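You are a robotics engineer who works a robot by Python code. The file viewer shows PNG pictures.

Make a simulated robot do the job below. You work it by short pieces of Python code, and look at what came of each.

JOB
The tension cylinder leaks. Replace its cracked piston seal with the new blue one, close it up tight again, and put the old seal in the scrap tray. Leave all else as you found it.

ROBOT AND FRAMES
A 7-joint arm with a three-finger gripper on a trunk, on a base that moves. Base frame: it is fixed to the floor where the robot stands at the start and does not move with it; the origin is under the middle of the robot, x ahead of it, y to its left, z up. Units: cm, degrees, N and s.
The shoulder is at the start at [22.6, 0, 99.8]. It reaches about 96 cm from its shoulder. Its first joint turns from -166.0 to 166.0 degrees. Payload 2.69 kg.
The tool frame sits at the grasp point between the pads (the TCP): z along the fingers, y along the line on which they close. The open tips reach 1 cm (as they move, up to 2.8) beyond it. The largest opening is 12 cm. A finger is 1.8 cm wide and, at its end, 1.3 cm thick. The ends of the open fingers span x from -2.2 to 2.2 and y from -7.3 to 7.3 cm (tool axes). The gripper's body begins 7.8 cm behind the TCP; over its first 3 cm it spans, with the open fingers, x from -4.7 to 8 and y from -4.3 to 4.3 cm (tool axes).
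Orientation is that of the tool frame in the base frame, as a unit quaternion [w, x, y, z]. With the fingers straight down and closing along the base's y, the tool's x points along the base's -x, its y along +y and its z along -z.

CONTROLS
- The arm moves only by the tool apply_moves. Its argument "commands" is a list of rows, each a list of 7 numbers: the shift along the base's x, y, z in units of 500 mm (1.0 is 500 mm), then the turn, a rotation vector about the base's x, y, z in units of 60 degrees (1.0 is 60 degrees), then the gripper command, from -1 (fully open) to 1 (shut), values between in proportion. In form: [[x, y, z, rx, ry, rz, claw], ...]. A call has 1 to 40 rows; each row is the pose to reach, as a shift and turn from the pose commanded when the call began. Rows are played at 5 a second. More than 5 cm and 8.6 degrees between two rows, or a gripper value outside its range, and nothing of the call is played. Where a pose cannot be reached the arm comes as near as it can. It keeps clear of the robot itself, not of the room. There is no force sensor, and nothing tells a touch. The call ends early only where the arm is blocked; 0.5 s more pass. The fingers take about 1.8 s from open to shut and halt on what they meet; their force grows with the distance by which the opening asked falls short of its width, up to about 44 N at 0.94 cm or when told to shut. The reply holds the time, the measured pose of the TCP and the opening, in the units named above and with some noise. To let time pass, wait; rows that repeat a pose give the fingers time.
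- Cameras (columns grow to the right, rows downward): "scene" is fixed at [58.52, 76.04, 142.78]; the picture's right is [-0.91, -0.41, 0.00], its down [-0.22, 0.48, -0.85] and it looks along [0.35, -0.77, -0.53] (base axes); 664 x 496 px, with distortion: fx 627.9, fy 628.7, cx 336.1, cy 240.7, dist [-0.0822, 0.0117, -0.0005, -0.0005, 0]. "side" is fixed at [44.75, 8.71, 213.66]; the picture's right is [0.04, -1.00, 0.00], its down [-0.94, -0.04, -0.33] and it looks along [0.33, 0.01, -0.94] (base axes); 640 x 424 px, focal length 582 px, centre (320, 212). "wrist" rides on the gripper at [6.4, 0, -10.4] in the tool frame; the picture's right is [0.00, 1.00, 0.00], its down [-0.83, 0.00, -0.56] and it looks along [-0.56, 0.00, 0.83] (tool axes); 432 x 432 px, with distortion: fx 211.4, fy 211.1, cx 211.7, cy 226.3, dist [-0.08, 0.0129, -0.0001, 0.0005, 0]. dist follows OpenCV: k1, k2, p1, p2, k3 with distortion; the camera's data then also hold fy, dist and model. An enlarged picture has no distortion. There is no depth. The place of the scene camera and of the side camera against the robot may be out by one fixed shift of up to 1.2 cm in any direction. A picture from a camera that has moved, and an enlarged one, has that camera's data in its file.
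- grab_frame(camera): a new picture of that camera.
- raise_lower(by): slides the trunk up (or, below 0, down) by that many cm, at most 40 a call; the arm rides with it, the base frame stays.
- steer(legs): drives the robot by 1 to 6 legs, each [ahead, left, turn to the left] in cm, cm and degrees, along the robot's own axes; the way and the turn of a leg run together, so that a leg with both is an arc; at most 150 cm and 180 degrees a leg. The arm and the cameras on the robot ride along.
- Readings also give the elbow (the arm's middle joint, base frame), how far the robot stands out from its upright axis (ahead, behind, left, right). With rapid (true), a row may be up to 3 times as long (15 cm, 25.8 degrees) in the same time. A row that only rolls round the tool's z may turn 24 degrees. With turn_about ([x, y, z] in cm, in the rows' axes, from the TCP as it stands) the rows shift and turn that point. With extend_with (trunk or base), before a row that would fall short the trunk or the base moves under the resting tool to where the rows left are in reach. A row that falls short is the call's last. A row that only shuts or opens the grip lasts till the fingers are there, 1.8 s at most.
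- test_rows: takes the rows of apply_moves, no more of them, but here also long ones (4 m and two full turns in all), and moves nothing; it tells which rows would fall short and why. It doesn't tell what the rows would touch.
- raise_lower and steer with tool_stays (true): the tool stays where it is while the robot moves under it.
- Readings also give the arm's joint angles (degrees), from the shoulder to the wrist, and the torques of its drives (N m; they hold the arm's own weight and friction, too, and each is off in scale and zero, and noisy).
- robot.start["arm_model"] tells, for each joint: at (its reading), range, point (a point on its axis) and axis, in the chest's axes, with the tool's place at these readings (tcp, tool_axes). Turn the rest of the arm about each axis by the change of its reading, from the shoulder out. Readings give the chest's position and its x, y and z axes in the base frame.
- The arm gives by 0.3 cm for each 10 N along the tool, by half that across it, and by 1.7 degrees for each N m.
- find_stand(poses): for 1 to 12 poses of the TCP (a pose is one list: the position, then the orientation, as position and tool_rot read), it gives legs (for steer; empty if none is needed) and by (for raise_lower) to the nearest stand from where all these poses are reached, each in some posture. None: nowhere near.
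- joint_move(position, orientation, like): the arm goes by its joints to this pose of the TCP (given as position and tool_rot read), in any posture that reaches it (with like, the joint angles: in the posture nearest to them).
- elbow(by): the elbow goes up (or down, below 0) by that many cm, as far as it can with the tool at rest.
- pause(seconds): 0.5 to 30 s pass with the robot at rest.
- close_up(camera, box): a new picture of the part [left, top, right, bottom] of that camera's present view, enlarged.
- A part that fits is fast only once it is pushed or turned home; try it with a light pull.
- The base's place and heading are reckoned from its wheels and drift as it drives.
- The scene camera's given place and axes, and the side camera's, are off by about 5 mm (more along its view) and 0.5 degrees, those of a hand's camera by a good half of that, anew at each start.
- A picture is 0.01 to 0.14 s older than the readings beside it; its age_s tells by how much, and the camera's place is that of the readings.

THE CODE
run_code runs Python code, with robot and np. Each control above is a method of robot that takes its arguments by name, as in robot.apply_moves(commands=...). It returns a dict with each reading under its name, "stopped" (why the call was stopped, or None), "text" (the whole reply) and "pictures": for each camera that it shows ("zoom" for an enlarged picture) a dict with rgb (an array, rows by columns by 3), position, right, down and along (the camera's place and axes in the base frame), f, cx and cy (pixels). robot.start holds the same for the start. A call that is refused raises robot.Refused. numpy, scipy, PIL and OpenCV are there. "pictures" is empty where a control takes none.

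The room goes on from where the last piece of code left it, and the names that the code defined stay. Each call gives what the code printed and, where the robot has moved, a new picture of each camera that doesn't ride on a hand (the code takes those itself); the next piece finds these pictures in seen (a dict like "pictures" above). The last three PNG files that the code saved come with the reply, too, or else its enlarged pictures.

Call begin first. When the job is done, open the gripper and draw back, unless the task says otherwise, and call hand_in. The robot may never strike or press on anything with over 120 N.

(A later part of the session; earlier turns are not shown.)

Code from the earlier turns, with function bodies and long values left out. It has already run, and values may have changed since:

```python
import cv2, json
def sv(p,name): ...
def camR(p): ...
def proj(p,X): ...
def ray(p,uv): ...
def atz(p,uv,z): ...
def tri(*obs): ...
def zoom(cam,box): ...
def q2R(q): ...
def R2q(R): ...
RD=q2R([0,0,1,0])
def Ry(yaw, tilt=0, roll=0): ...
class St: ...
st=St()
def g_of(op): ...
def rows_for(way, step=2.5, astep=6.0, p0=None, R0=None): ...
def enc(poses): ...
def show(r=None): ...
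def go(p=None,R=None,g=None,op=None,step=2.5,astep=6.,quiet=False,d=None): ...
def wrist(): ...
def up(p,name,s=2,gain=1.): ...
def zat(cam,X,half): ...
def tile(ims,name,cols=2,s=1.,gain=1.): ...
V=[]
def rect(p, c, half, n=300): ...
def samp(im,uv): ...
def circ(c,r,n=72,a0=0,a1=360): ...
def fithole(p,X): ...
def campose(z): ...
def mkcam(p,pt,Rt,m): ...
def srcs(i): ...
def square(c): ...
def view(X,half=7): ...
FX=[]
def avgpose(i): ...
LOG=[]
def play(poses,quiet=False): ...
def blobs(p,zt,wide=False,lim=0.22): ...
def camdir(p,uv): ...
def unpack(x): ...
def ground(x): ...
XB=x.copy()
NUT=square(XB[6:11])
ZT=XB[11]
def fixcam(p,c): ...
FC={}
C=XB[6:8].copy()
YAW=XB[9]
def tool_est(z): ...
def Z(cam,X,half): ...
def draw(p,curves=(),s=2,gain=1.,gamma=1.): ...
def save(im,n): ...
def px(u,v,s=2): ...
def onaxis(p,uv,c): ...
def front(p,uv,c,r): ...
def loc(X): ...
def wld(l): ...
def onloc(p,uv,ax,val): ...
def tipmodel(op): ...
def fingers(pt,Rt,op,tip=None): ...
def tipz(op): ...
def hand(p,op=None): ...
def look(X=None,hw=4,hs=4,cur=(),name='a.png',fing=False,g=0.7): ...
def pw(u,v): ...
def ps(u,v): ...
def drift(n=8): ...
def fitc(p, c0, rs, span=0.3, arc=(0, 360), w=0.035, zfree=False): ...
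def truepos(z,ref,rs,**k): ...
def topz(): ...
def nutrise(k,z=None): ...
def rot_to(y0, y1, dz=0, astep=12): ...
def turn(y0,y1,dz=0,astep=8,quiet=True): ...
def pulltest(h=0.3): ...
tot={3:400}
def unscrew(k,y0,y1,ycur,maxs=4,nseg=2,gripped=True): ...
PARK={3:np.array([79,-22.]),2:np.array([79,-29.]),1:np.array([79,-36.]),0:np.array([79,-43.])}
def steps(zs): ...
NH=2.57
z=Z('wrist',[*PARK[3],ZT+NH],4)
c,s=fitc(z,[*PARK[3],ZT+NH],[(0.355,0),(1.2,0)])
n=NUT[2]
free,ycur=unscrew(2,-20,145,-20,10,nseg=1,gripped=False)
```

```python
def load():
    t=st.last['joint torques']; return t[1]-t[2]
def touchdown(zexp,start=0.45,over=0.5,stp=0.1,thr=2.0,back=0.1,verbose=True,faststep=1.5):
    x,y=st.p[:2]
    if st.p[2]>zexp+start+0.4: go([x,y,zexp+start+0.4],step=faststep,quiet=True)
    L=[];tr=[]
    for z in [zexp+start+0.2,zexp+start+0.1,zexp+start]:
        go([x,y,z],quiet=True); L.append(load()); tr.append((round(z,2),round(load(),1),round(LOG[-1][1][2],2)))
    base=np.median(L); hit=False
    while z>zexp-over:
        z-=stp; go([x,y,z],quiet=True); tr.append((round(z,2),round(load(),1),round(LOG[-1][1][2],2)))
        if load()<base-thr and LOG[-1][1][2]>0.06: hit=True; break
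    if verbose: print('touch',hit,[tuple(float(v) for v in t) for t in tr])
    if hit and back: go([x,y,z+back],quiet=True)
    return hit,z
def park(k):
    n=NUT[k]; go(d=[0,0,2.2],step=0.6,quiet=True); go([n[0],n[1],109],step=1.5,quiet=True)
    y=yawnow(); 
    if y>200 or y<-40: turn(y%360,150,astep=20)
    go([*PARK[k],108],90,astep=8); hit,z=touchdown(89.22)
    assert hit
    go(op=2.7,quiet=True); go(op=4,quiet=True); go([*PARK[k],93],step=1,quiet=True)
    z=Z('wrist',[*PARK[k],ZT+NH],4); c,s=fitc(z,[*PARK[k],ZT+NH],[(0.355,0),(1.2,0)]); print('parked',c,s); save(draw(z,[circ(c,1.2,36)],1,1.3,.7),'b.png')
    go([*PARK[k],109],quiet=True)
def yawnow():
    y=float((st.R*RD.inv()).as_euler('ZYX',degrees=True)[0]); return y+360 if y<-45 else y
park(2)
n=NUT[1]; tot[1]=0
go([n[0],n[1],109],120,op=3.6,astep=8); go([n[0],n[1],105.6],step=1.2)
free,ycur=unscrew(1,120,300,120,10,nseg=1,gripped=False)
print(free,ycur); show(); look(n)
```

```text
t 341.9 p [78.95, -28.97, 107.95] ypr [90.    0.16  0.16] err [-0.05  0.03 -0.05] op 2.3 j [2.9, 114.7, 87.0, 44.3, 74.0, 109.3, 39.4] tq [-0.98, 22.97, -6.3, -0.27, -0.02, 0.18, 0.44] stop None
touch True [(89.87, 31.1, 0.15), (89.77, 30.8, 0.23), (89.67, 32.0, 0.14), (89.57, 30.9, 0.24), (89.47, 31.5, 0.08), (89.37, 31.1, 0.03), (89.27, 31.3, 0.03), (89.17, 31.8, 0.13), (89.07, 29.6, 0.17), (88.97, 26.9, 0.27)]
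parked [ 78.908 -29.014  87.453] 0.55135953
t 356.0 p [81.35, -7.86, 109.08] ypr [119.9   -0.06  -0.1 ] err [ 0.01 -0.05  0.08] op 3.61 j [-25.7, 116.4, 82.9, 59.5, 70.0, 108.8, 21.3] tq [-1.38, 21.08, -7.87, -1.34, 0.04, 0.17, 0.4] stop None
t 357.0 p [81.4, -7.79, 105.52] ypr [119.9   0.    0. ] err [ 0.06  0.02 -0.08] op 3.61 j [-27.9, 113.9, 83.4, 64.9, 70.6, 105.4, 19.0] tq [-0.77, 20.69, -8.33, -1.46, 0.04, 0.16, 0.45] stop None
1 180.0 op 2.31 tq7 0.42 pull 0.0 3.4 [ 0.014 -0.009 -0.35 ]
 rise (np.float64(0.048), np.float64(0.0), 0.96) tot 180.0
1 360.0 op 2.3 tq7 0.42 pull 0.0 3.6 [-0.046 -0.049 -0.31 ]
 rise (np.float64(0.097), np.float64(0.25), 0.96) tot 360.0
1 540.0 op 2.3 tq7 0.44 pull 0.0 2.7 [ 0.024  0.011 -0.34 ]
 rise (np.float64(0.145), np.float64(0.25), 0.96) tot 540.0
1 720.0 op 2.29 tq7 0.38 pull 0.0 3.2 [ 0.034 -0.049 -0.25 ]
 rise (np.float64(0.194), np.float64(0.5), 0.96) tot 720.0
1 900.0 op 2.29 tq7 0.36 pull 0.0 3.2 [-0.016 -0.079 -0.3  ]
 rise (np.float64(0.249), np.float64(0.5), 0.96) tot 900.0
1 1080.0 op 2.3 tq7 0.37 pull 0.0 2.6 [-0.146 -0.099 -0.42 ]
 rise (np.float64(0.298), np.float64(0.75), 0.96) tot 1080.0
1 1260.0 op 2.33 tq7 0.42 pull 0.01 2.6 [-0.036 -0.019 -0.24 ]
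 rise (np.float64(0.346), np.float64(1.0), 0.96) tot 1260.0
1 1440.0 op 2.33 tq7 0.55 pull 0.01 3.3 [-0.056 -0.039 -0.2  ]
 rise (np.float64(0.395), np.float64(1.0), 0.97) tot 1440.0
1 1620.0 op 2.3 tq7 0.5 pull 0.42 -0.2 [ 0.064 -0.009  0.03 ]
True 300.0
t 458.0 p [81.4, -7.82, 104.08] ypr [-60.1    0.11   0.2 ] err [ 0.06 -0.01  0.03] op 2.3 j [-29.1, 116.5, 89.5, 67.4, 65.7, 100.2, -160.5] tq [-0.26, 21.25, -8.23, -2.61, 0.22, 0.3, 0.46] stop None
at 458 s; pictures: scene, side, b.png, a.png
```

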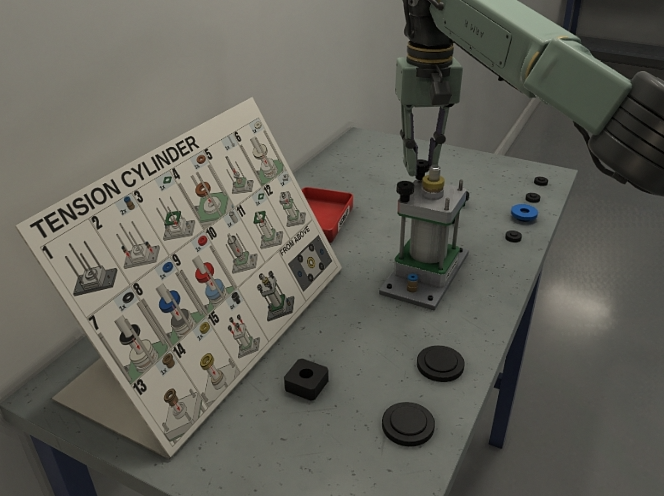

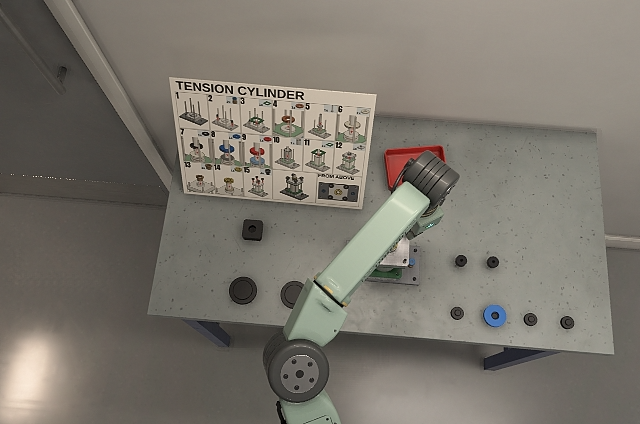

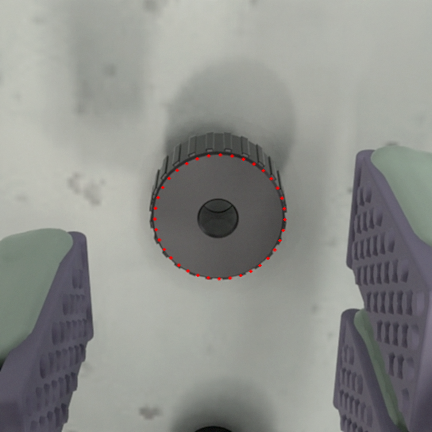

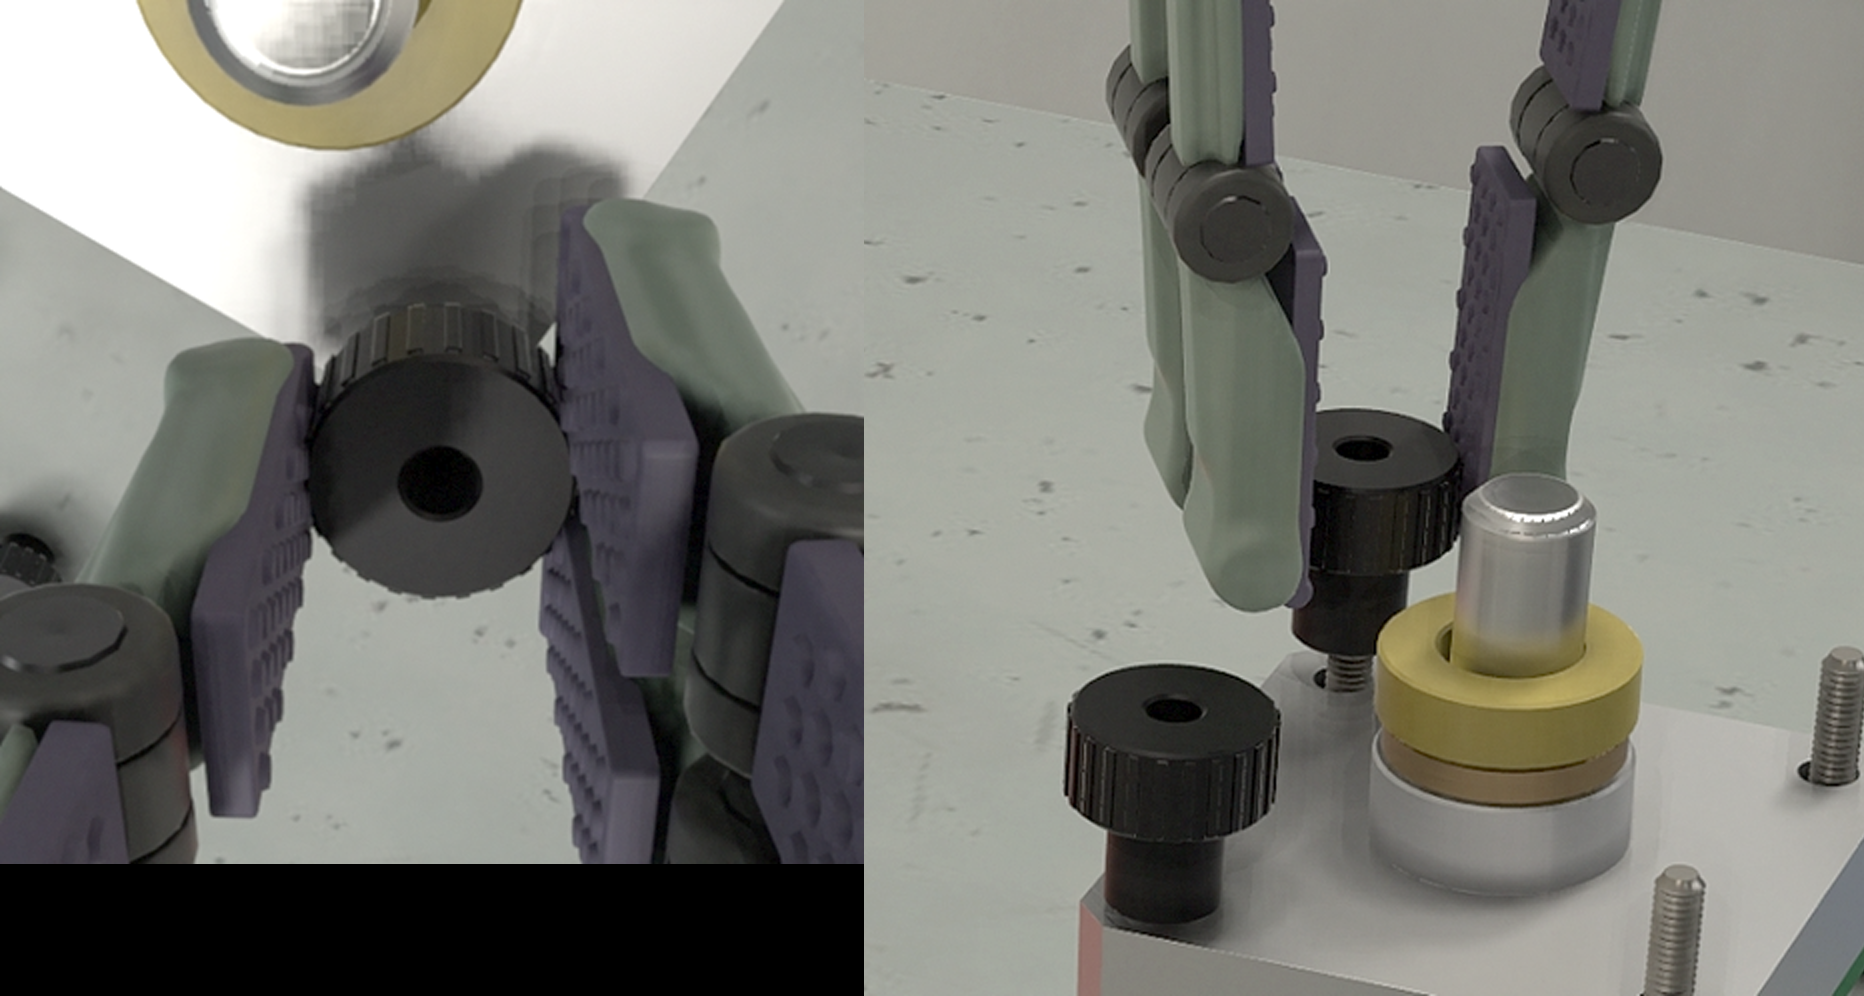

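```python
PARK[0]=np.array([85,-25.5])
def park(k):
    n=NUT[k]; go(d=[0,0,2.2],step=0.6,quiet=True); go([n[0],n[1],109],step=1.5,quiet=True)
    y=yawnow()
    if y>200: turn(y,150,astep=20)
    go([79,-20,108],90,astep=8,quiet=True); go([*PARK[k],96]); hit,z=touchdown(89.22)
    assert hit
    go(op=2.7,quiet=True); go(op=4,quiet=True); go([*PARK[k],93],step=1,quiet=True)
    z=Z('wrist',[*PARK[k],ZT+NH],4); c,s=fitc(z,[*PARK[k],ZT+NH],[(0.355,0),(1.2,0)]); print('parked',c,s); save(draw(z,[circ(c,1.2,36)],1,1.3,.7),'b.png')
    go([*PARK[k],96],quiet=True); go([79,-20,109],quiet=True)
park(1)
n=NUT[0]; tot[0]=0
go([n[0],n[1],109],150,op=3.6,astep=8); turn(150,208,astep=20); go([n[0],n[1],105.6],step=1.2)
free,ycur=unscrew(0,208,306,208,17,nseg=1,gripped=False)
print(free,ycur); show(); look(n)
```

```text
t 466.3 p [79.05, -35.93, 96.08] ypr [90.16  0.    0.  ] err [0.05 0.07 0.08] op 2.3 j [8.6, 102.6, 85.3, 46.7, 83.9, 102.1, 33.4] tq [-0.55, 25.03, -6.99, 0.45, -0.06, 0.15, 0.46] stop None
touch True [(89.87, 32.2, 0.13), (89.77, 31.5, 0.0), (89.67, 32.2, 0.05), (89.57, 32.3, 0.15), (89.47, 31.9, 0.01), (89.37, 32.0, 0.1), (89.27, 32.0, 0.1), (89.17, 31.9, 0.19), (89.07, 30.0, 0.28)]
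parked [ 78.902 -35.97   87.453] 0.5801408
t 480.0 p [81.62, -1.46, 109.12] ypr [149.98   0.14   0.08] err [-0.04 -0.01  0.12] op 3.59 j [-31.8, 112.2, 76.1, 60.9, 76.0, 112.1, -4.6] tq [0.1, 21.61, -6.99, -0.87, 0.13, 0.34, 0.43] stop None
t 482.1 p [81.54, -1.39, 105.62] ypr [-151.87    0.03   -0.11] err [-0.12  0.06  0.02] op 3.59 j [-34.2, 112.1, 80.5, 65.7, 73.2, 107.1, -63.9] tq [-1.1, 20.54, -8.14, -0.53, 0.11, 0.16, 0.47] stop None
0 98.0 op 2.33 tq7 0.43 pull 0.0 3.2 [-0.097  0.014 -0.347]
 rise (np.float64(0.027), np.float64(0.0), 0.96) tot 98.0
0 196.0 op 2.33 tq7 0.43 pull 0.0 3.3 [ 0.063 -0.076 -0.264]
 rise (np.float64(0.053), np.float64(0.0), 0.96) tot 196.0
0 294.0 op 2.32 tq7 0.44 pull -0.07 2.8 [-0.017 -0.026 -0.342]
 rise (np.float64(0.08), np.float64(0.25), 0.96) tot 294.0
0 392.0 op 2.31 tq7 0.44 pull 0.0 2.4 [-0.027 -0.006 -0.269]
 rise (np.float64(0.107), np.float64(0.25), 0.96) tot 392.0
0 490.0 op 2.33 tq7 0.52 pull 0.0 2.5 [-0.087 -0.056 -0.326]
 rise (np.float64(0.134), np.float64(0.25), 0.96) tot 490.0
0 588.0 op 2.3 tq7 0.45 pull 0.0 2.8 [-0.047  0.024 -0.123]
 rise (np.float64(0.16), np.float64(0.5), 0.96) tot 588.0
0 686.0 op 2.34 tq7 0.39 pull 0.0 3.6 [-0.087  0.034 -0.231]
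 rise (np.float64(0.187), np.float64(0.5), 0.96) tot 686.0
0 784.0 op 2.31 tq7 0.45 pull 0.0 3.3 [ 0.003  0.154 -0.168]
 rise (np.float64(0.214), np.float64(0.5), 0.96) tot 784.0
0 882.0 op 2.32 tq7 0.41 pull 0.0 3.0 [ 0.073  0.104 -0.265]
 rise (np.float64(0.241), np.float64(0.5), 0.97) tot 882.0
0 980.0 op 2.34 tq7 0.37 pull 0.0 2.9 [-0.147 -0.026 -0.322]
 rise (np.float64(0.267), np.float64(0.75), 0.96) tot 980.0
0 1078.0 op 2.3 tq7 0.43 pull 0.0 2.5 [-0.137 -0.106 -0.259]
 rise (np.float64(0.294), np.float64(0.75), 0.96) tot 1078.0
0 1176.0 op 2.33 tq7 0.42 pull 0.0 3.1 [ 0.063 -0.086 -0.237]
 rise (np.float64(0.321), np.float64(0.75), 0.97) tot 1176.0
0 1274.0 op 2.34 tq7 0.46 pull 0.0 3.2 [ 0.053  0.064 -0.264]
 rise (np.float64(0.347), np.float64(0.75), 0.97) tot 1274.0
0 1372.0 op 2.3 tq7 0.44 pull 0.0 2.6 [-0.067 -0.026 -0.141]
 rise (np.float64(0.374), np.float64(1.0), 0.96) tot 1372.0
0 1470.0 op 2.29 tq7 0.5 pull 0.37 0.9 [0.023 0.064 0.032]
True 306.0
t 614.1 p [81.68, -1.39, 104.04] ypr [-54.1   -0.05   0.15] err [0.02 0.06 0.03] op 2.29 j [-35.2, 113.1, 84.3, 67.5, 70.4, 103.6, -161.6] tq [-0.7, 21.35, -8.84, -1.42, 0.18, 0.15, 0.37] stop None
at 614 s; pictures: scene, side, b.png, a.png
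```

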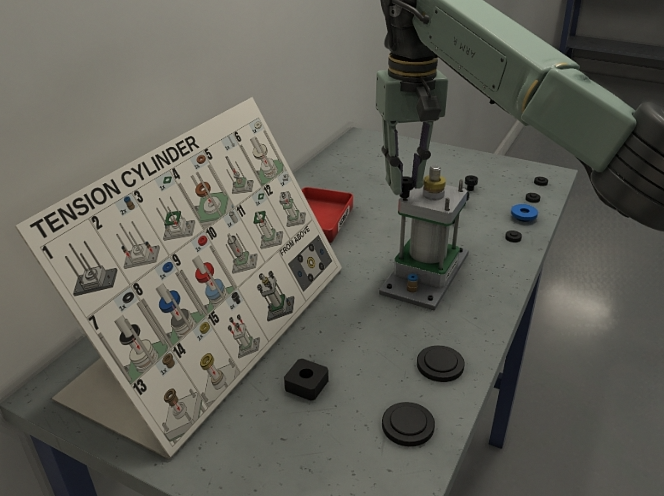

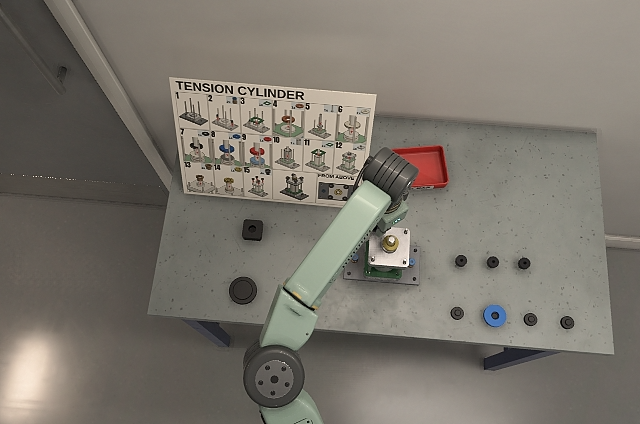

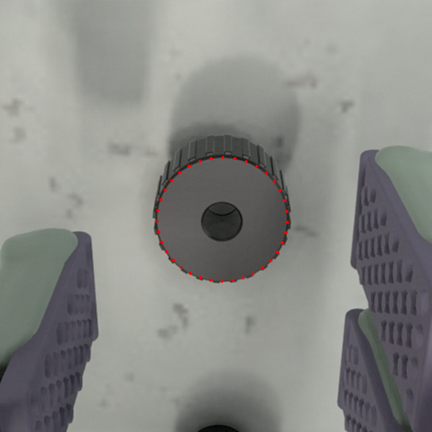

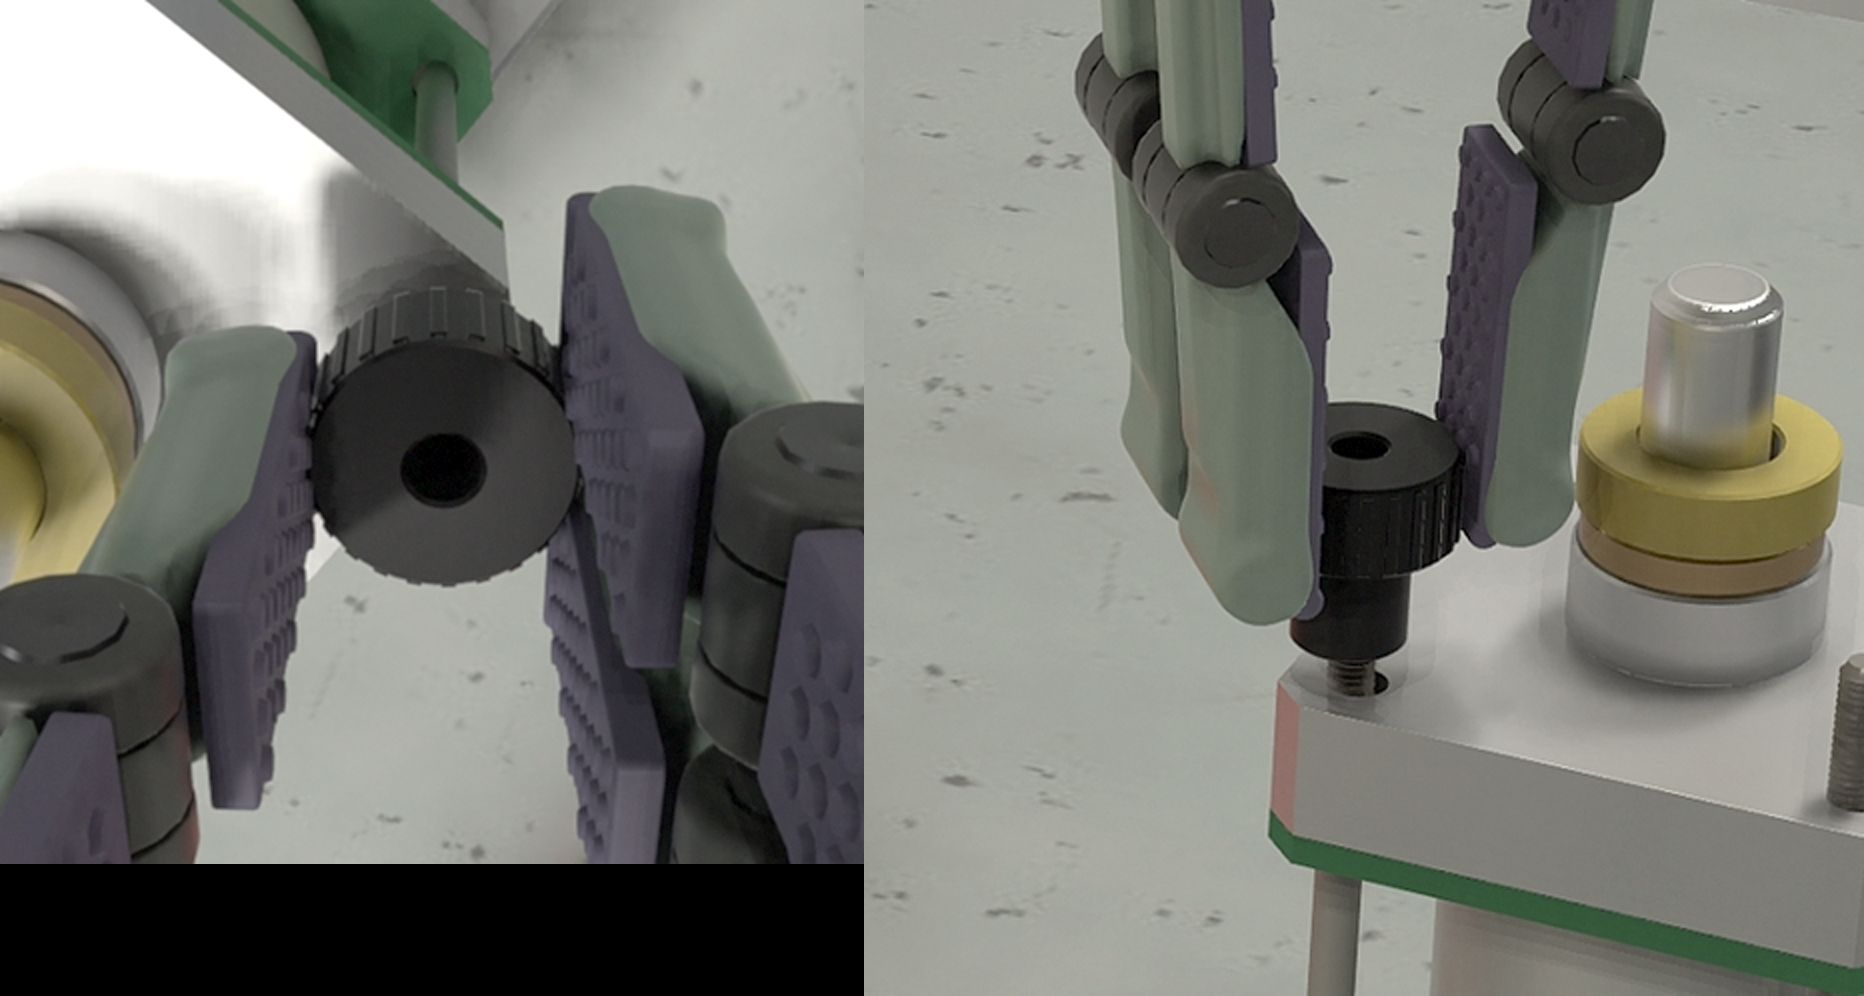

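```python
park(0)
go([*C,110],YAW,op=5,astep=8)
look([*C,100],hw=6,hs=5,cur=[circ([*C,101.5],1.6,36)])
```

```text
t 622.0 p [85.0, -25.55, 96.01] ypr [90.24 -0.08 -0.08] err [ 0.   -0.05  0.01] op 2.29 j [-0.5, 102.3, 84.6, 44.4, 85.2, 102.5, 44.7] tq [-1.01, 24.81, -6.73, 0.5, 0.15, 0.21, 0.43] stop None
touch True [(89.87, 31.8, 0.08), (89.77, 31.5, 0.09), (89.67, 33.1, -0.08), (89.57, 31.5, 0.09), (89.47, 32.3, 0.19), (89.37, 32.4, -0.01), (89.27, 32.1, 0.04), (89.17, 31.7, 0.13), (89.07, 29.8, 0.21), (88.97, 27.5, 0.31)]
parked [ 84.948 -25.53   87.453] 0.5563059
t 636.4 p [78.4, -4.5, 110.1] ypr [-3.21  0.11 -0.23] err [ 0.08 -0.03  0.1 ] op 4.99 j [-32.8, 111.6, 71.0, 68.6, 75.1, 114.4, 140.4] tq [-0.25, 19.39, -7.86, -0.25, -0.01, 0.33, 0.39] stop None
at 636 s; pictures: scene, side, b.png, a.png
```

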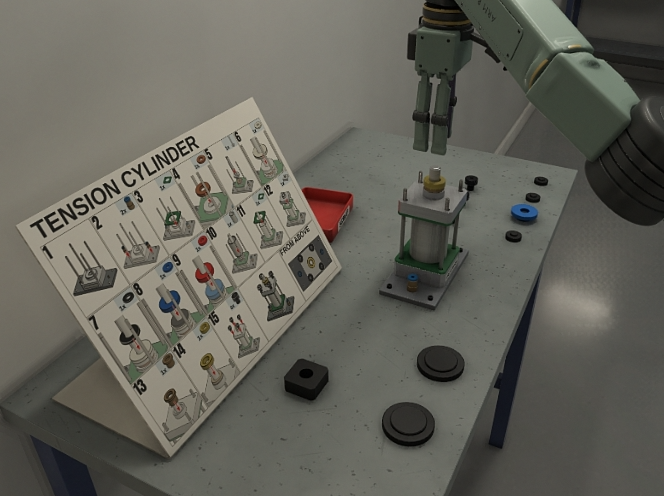

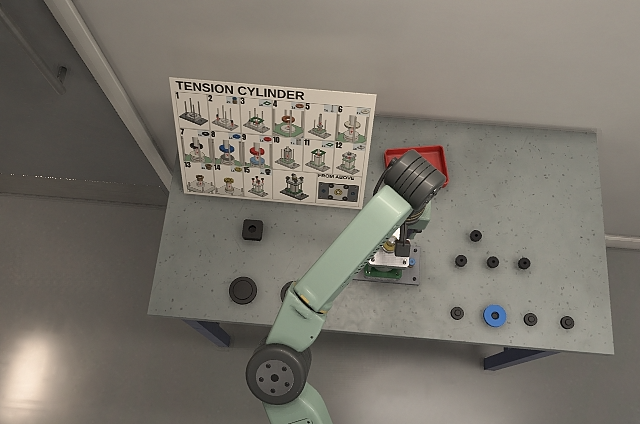

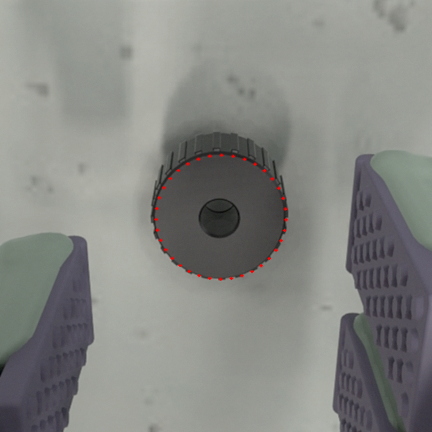

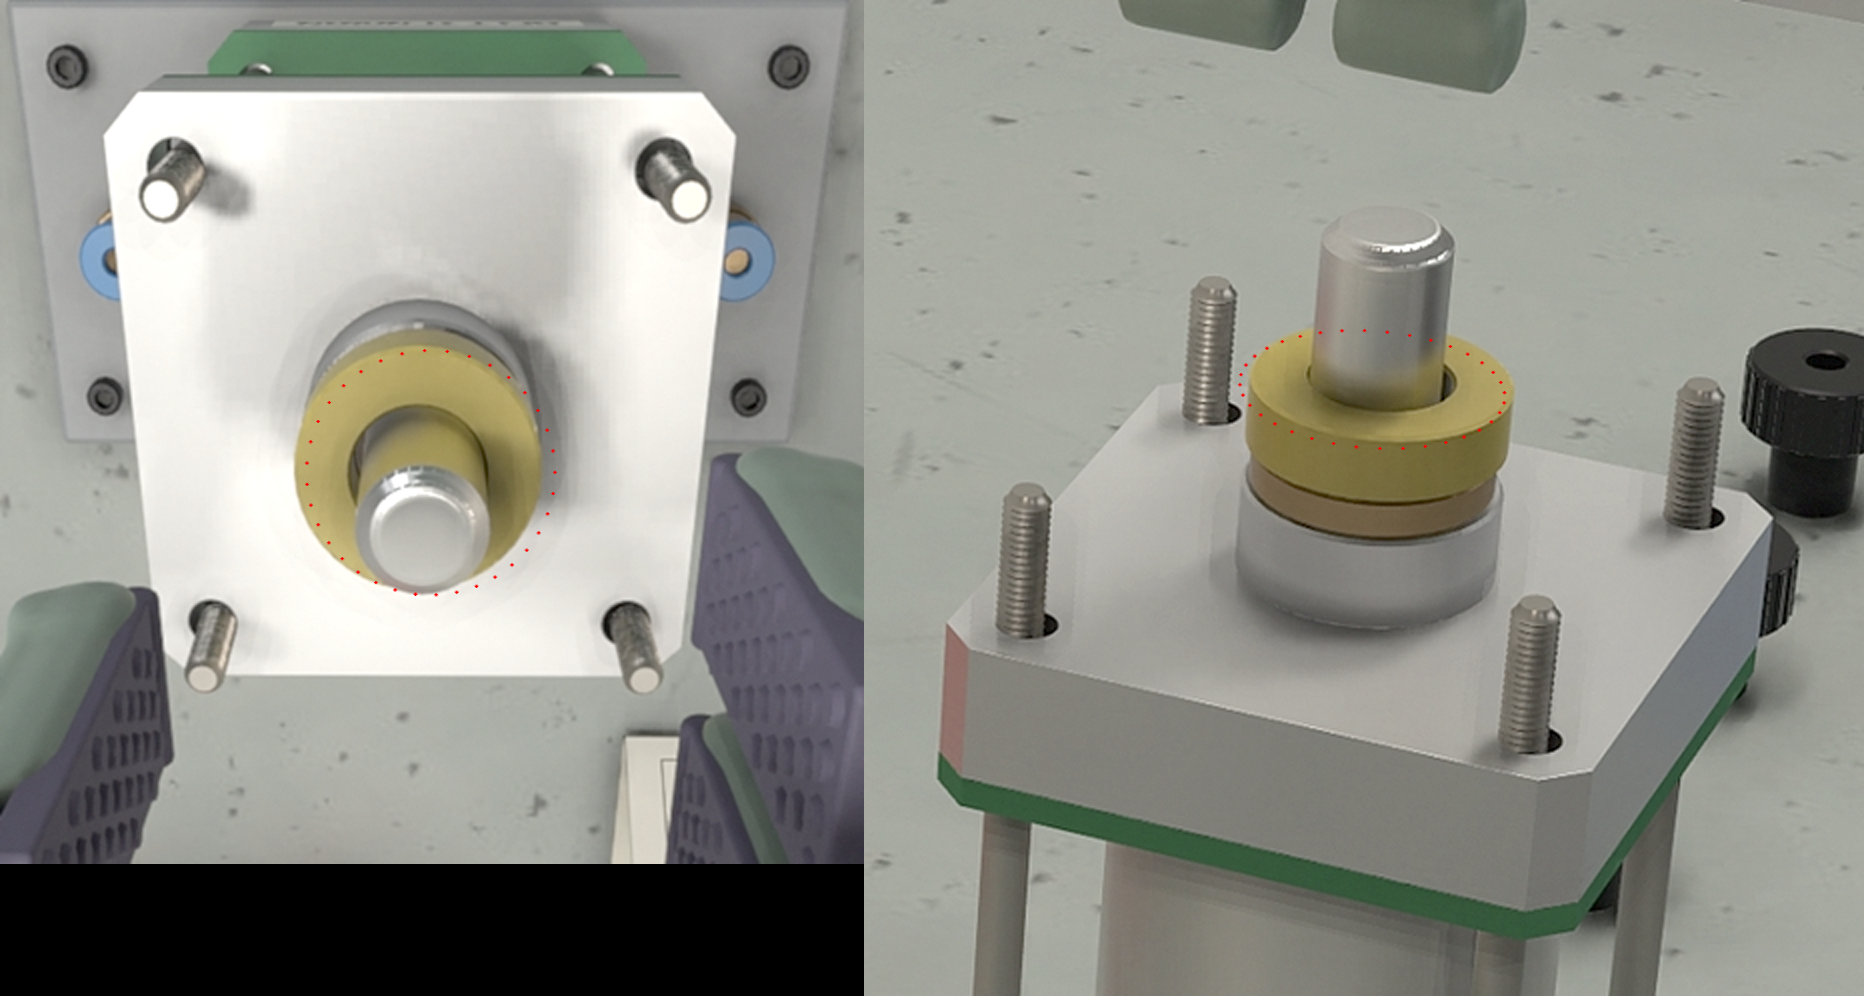

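```python
pcB,RcB,dB=unpack(XB)
def Vc(i,k=1):
    q=dict(V[i][k]); q['position']=pcB[i]; q['right'],q['down'],q['along']=RcB[i].T; return q
def tp(i,u,v): j=i-9; return (Vc(i),(u-432*(j%4),v-432*(j//4)))
def fit3(views,c0,r0,span=0.15,w=0.03):
    ims=[np.log(cv2.GaussianBlur(p['rgb'].astype(np.float32),(0,0),0.6)+12) for p in views]
    def sc(x):
        t=0
        for p,im in zip(views,ims):
            uv=proj(p,np.r_[circ(x[:3],x[3]+w,90),circ(x[:3],x[3]-w,90)]); v=samp(im,uv[None])[0]
            t+=np.sqrt(np.clip(np.abs(v[:90]-v[90:]).mean(1),0,0.4)).mean()
        return -t/len(views)
    from scipy.optimize import minimize
    best=None; rng=np.random.default_rng(0)
    for k in range(12):
        x0=np.r_[c0,r0]+(rng.normal(size=4)*[span/2,span/2,span/2,0.02] if k else 0)
        s=minimize(sc,x0,method='Nelder-Mead',options=dict(initial_simplex=np.r_[[x0],x0+np.eye(4)*0.04],xatol=2e-3,fatol=1e-4))
        if best is None or s.fun<best.fun: best=s
    return best.x,-best.fun
R_={}
R_['s1']=tri(tp(9,318,225),tp(13,123,657))[0]; R_['s2']=tri(tp(9,99,213),tp(10,656,296),tp(13,340,670))[0]
R_['s3']=tri(tp(10,673,67),tp(11,1169,218),tp(12,1438,238))[0]; R_['s4']=tri(tp(11,953,207),tp(12,1652,212))[0]
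R_['b1']=tri(tp(15,961,647),tp(16,1522,510),tp(17,340,1100))[0]; R_['b2']=tri(tp(15,1210,661),tp(16,1511,765),tp(17,91,1084))[0]
R_['blk']=tri(tp(18,652,1079),tp(19,1078,1086))[0]
print(R_)
fx=[fixcam(z,FC[z['cam']]) for z in FX]
print('s1',fit3([Vc(9),Vc(13),fx[8]],R_['s1'],0.68)); print('s3',fit3([Vc(10),Vc(11),Vc(12),fx[8]],R_['s3'],0.68)); print('s4',fit3([Vc(11),Vc(12),fx[8]],R_['s4'],0.68))
print('s1 base',fit3([Vc(9),Vc(13),fx[8]],R_['s1']-[0,0,0.3],1.38))
print('blue',fit3([Vc(9),Vc(10),Vc(13),fx[8]],R_['s2']+[0,0,0.5],2.5),fit3([Vc(9),Vc(10),Vc(13),fx[8]],R_['s2']+[0,0,0.5],0.88))
for k in ['b1','b2']: print(k,fit3([Vc(15),Vc(16),Vc(17),fx[5]],R_[k],2.3),fit3([Vc(15),Vc(16),Vc(17),fx[5]],R_[k]-[0,0,0.3],3.1))
print('blk',fit3([Vc(18),Vc(19),fx[5]],R_['blk'],0.9))
tile([draw(fx[8],[circ(R_[k],0.68,24) for k in ['s1','s3','s4']]+[circ(R_['s2']+[0,0,0.5],2.5,36)],2,1.3,.6)],'a.png',1)
tile([draw(fx[5],[circ(R_[k],2.3,36) for k in ['b1','b2']]+[circ(R_['blk'],0.9,24)],2,1.3,.6)],'b.png',1)
```

```text
{'s1': array([ 67.494, -20.943,  85.743]), 's2': array([ 67.11 , -28.976,  86.038]), 's3': array([ 66.682, -36.926,  85.814]), 's4': array([ 66.308, -44.932,  85.845]), 'b1': array([70.26 , 14.794, 85.402]), 'b2': array([70.847, 26.559, 85.332]), 'blk': array([84.752, 25.229, 86.85 ])}
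s1 (array([ 67.501, -20.959,  85.668,   0.684]), np.float64(0.5206912159919739))
s3 (array([ 66.697, -36.936,  85.946,   0.708]), np.float64(0.49585604667663574))
s4 (array([ 66.32 , -44.897,  85.941,   0.715]), np.float64(0.5169090032577515))
s1 base (array([ 67.473, -20.983,  85.628,   1.402]), np.float64(0.5652582049369812))
blue (array([ 67.095, -28.948,  86.415,   2.414]), np.float64(0.43555161356925964)) (array([ 67.096, -28.924,  86.44 ,   0.847]), np.float64(0.6272838115692139))
b1 (array([70.247, 14.955, 85.766,  2.191]), np.float64(0.5113318562507629)) (array([70.248, 14.939, 85.743,  3.043]), np.float64(0.5547568798065186))
b2 (array([70.806, 26.402, 85.771,  2.207]), np.float64(0.39632028341293335)) (array([70.846, 26.506, 85.194,  3.193]), np.float64(0.46099036931991577))
blk (array([84.734, 25.221, 86.916,  0.885]), np.float64(0.5992795825004578))
at 636 s; pictures: a.png, b.png
```

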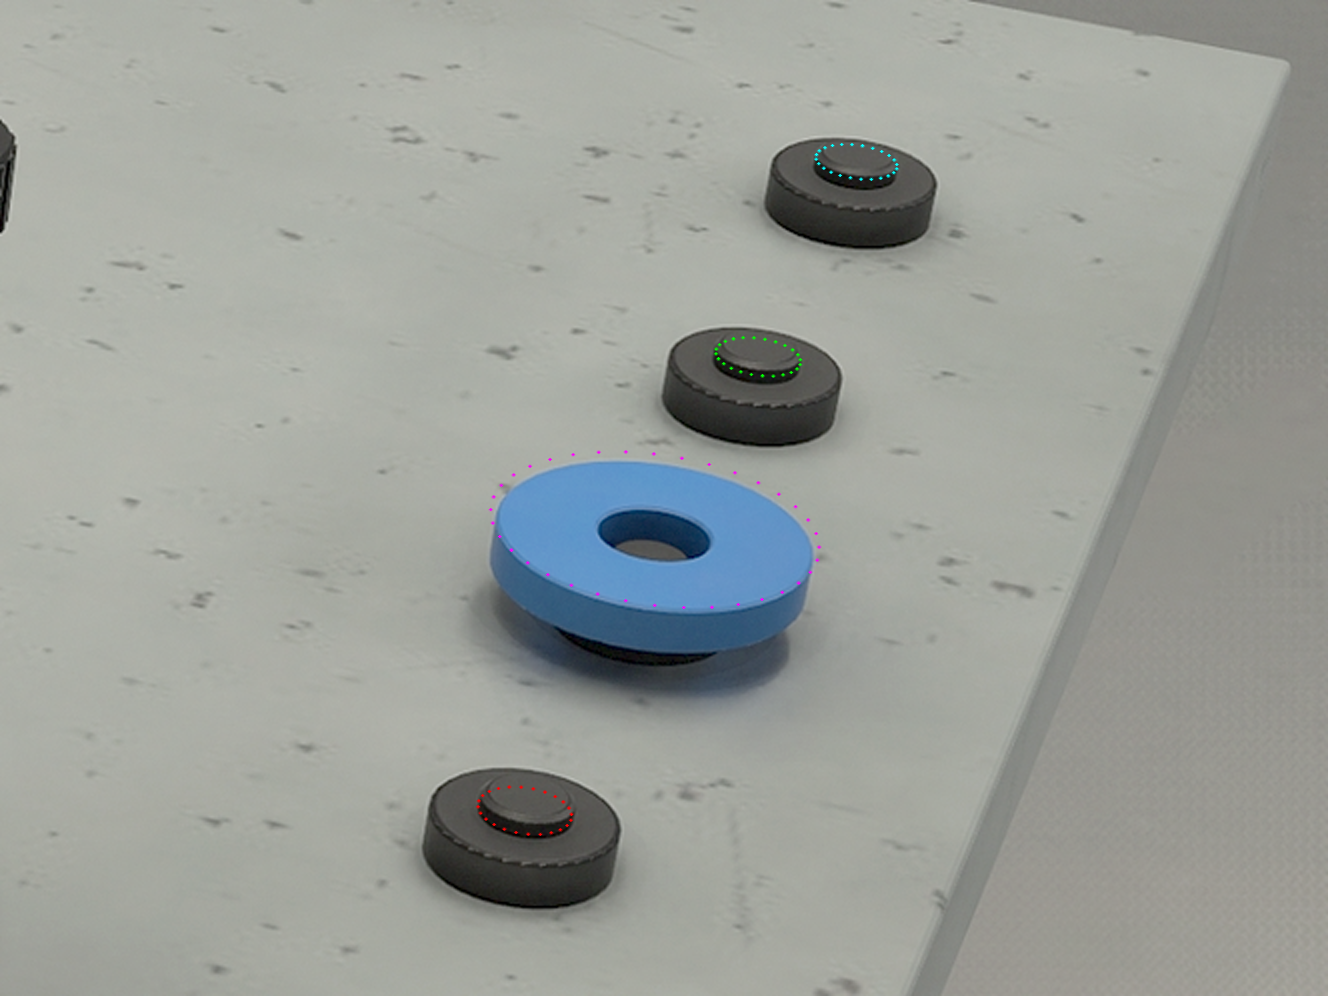

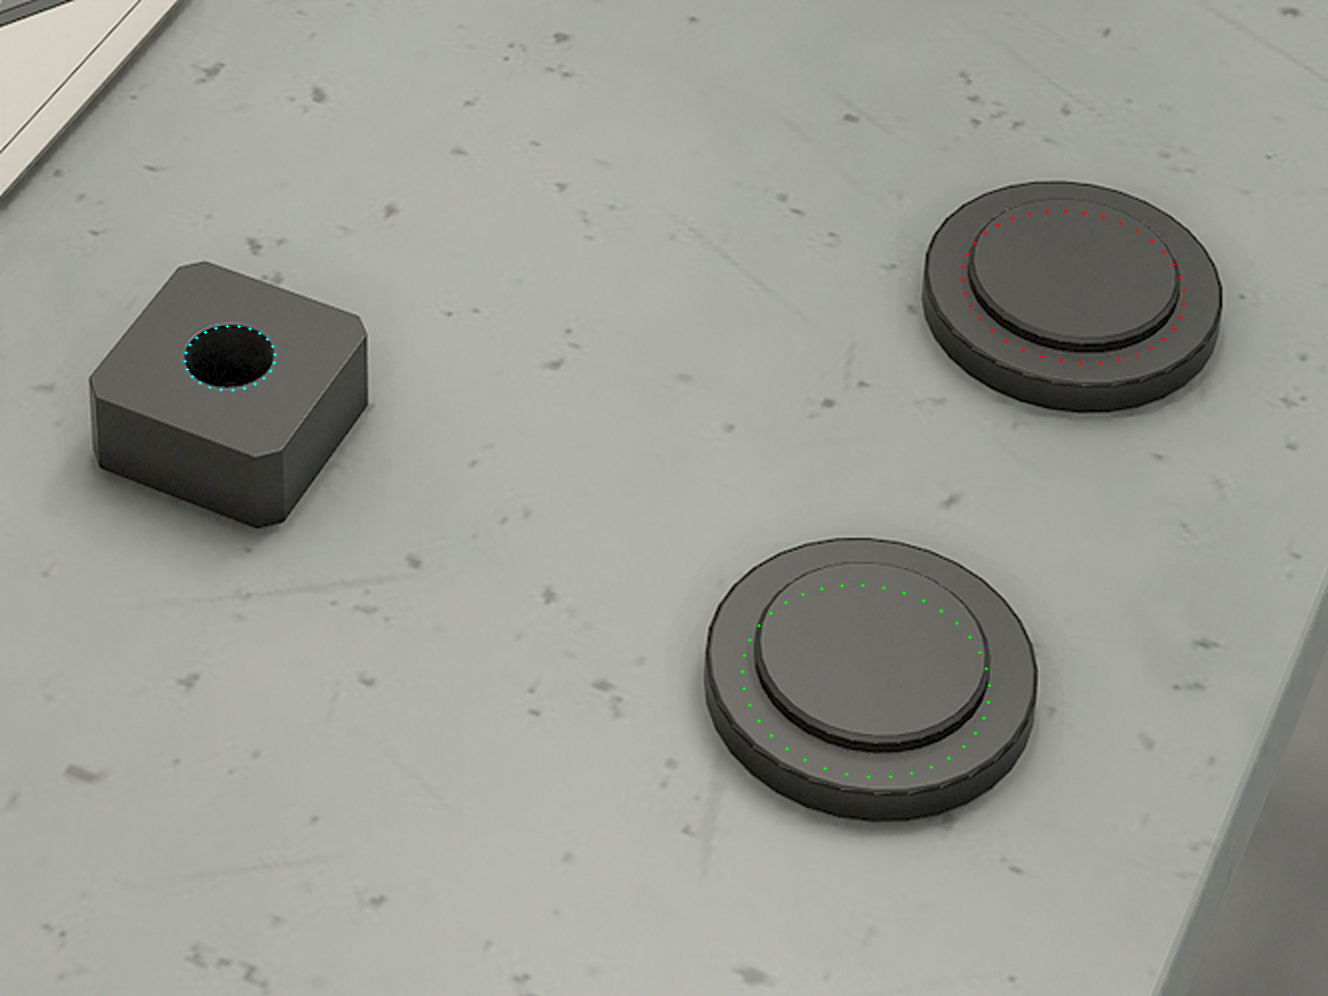

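```python
REST={'s1':(67.48,-20.96),'s2':(67.10,-28.93),'s3':(66.70,-36.93),'s4':(66.32,-44.90),'b1':(70.25,14.94),'b2':(70.81,26.41),'blk':(84.73,25.22)}
Y9=YAW+90
go([*C,110],Y9,op=9.6,astep=8); go([*C,102],step=1.5); go([*C,99.85],step=0.7)
look([*C,99],hw=7,hs=6,fing=True)
```

```text
t 639.1 p [78.24, -4.43, 109.97] ypr [87.08 -0.08  0.08] err [-0.08  0.04 -0.03] op 9.63 j [-34.3, 116.7, 78.2, 68.8, 68.1, 109.5, 51.8] tq [-0.58, 20.2, -8.0, -2.1, -0.01, 0.18, 0.4] stop None
t 640.8 p [78.44, -4.5, 102.12] ypr [86.92 -0.08 -0.08] err [ 0.12 -0.03  0.12] op 9.63 j [-37.8, 110.6, 80.9, 78.8, 71.1, 102.5, 48.3] tq [-0.88, 19.08, -8.94, -1.62, -0.01, 0.35, 0.54] stop None
t 641.8 p [78.3, -4.32, 100.02] ypr [86.92 -0.08 -0.08] err [-0.02  0.15  0.17] op 9.63 j [-38.4, 109.1, 81.9, 80.9, 72.2, 100.7, 47.6] tq [-0.92, 19.75, -9.1, -1.33, 0.12, 0.18, 0.47] stop None
at 642 s; pictures: scene, side, a.png
```

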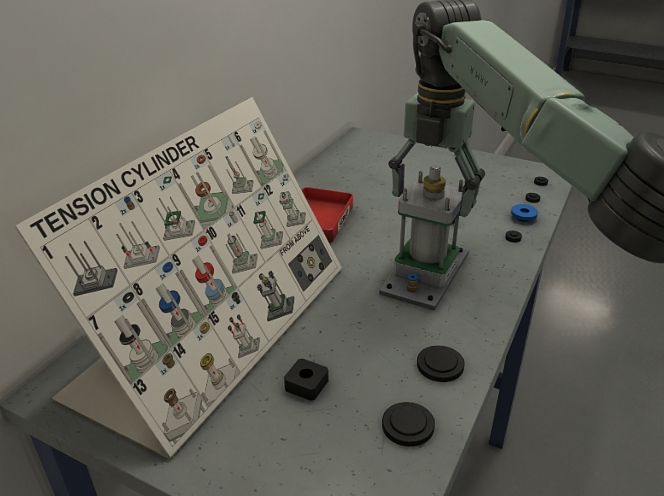

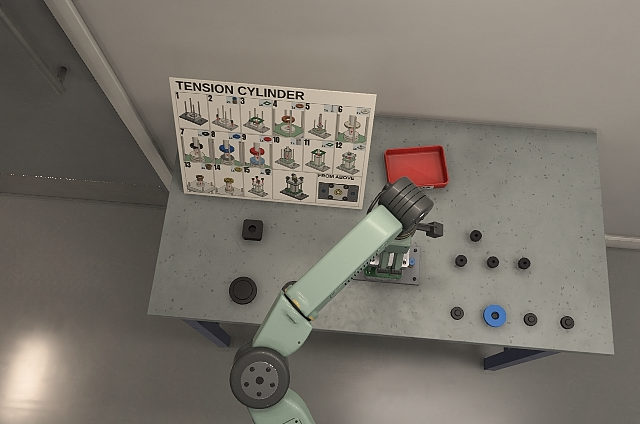

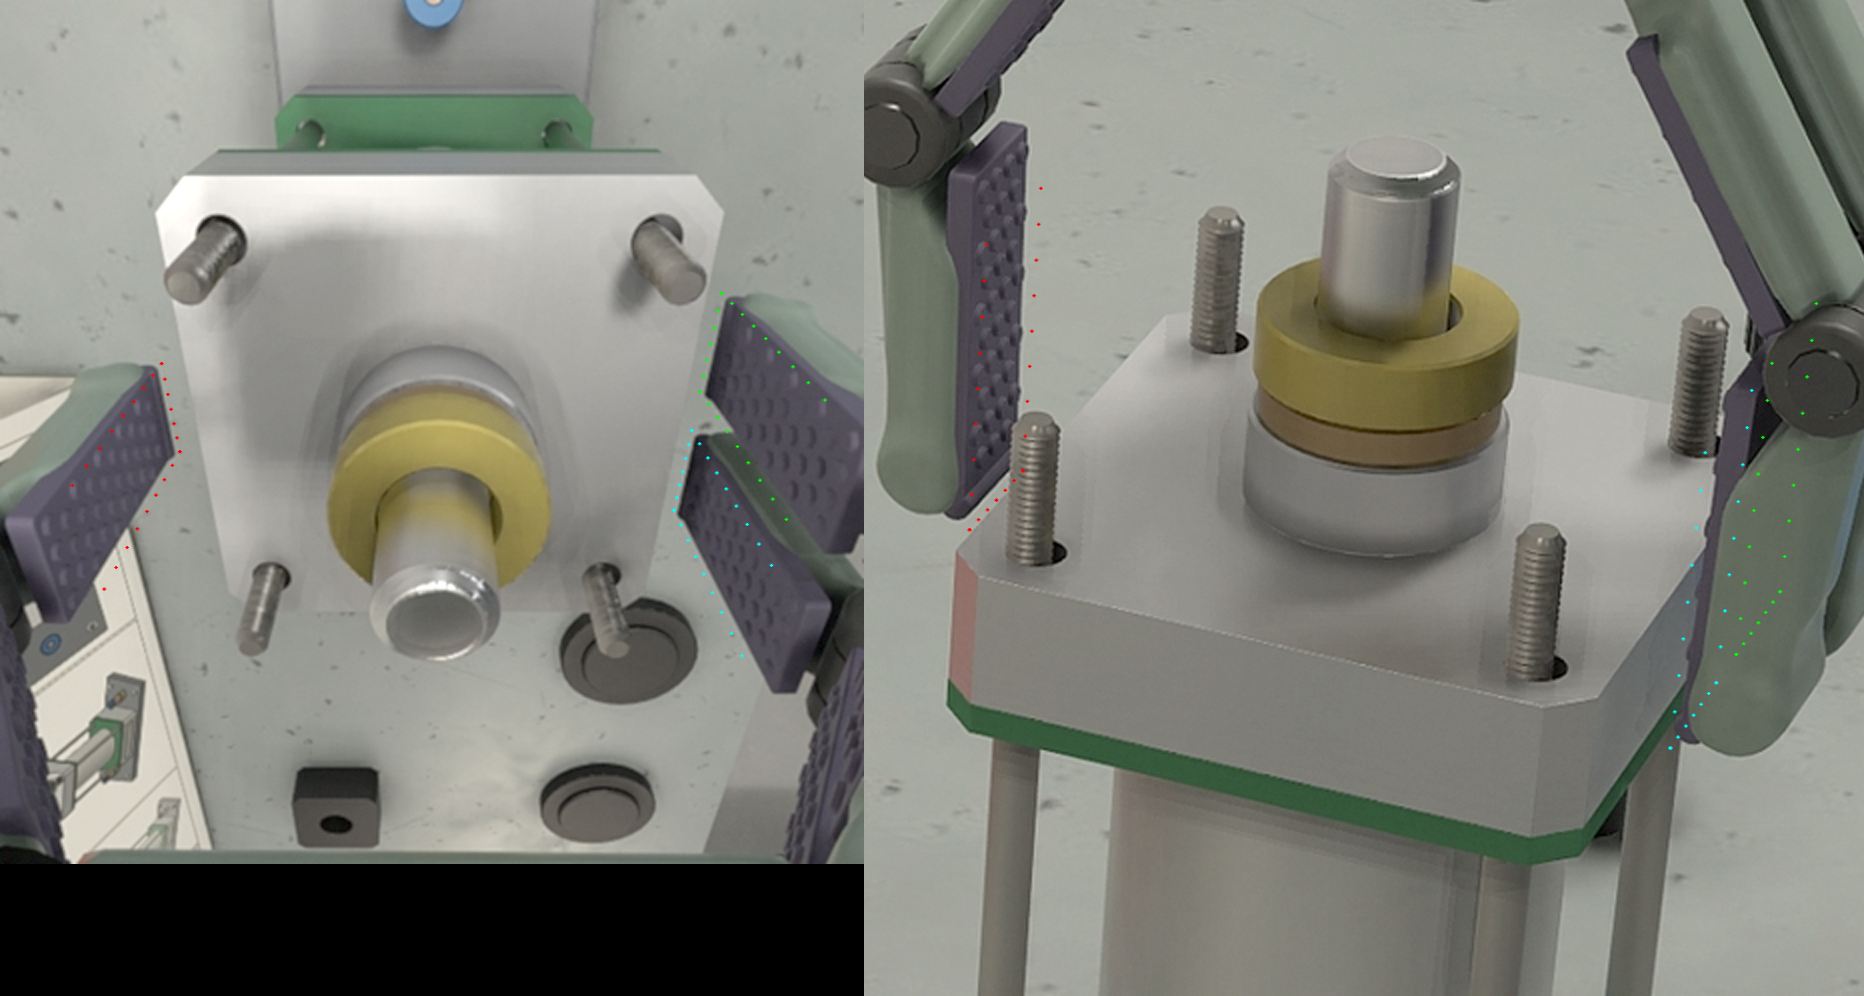

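```python
go([C[0],C[1]-0.07,99.8],quiet=True); go(op=8.3,quiet=True); go(g=1)
look([*C,99],hw=7,hs=6,name='b.png')
go([C[0],C[1]-0.02,99.8],quiet=True)
def lift(zs,maxload=6):
    b=load(); tr=[]
    for z in zs:
        go([st.p[0],st.p[1],z],step=0.6,quiet=True); tr.append((round(float(z),2),round(load(),1),[round(float(v),2) for v in LOG[-1][1]],st.last['opening']))
        if load()>b+maxload or LOG[-1][1][2]<-0.45: print('BIND',tr); raise RuntimeError('bind')
    print(b,tr)
lift([100,100.2,100.5,101,101.5],maxload=9)
look([*C,99],hw=7,hs=6)
```

```text
t 644.1 p [78.23, -4.5, 99.84] ypr [87.16 -0.16  0.17] err [-0.09  0.04  0.04] op 8.16 j [-38.3, 109.1, 82.0, 80.9, 72.1, 100.7, 47.2] tq [1.26, 19.95, -9.24, -1.46, -0.01, -0.3, 0.49] stop None
28.88 [(100.0, 31.2, [-0.1, 0.0, -0.16], 8.16), (100.2, 31.6, [-0.05, 0.05, -0.15], 8.16), (100.5, 31.1, [0.17, 0.12, 0.04], 8.16), (101.0, 30.7, [0.03, 0.01, -0.09], 8.16), (101.5, 32.0, [0.06, 0.02, 0.16], 8.16)]
at 647 s; pictures: scene, side, b.png, a.png
```

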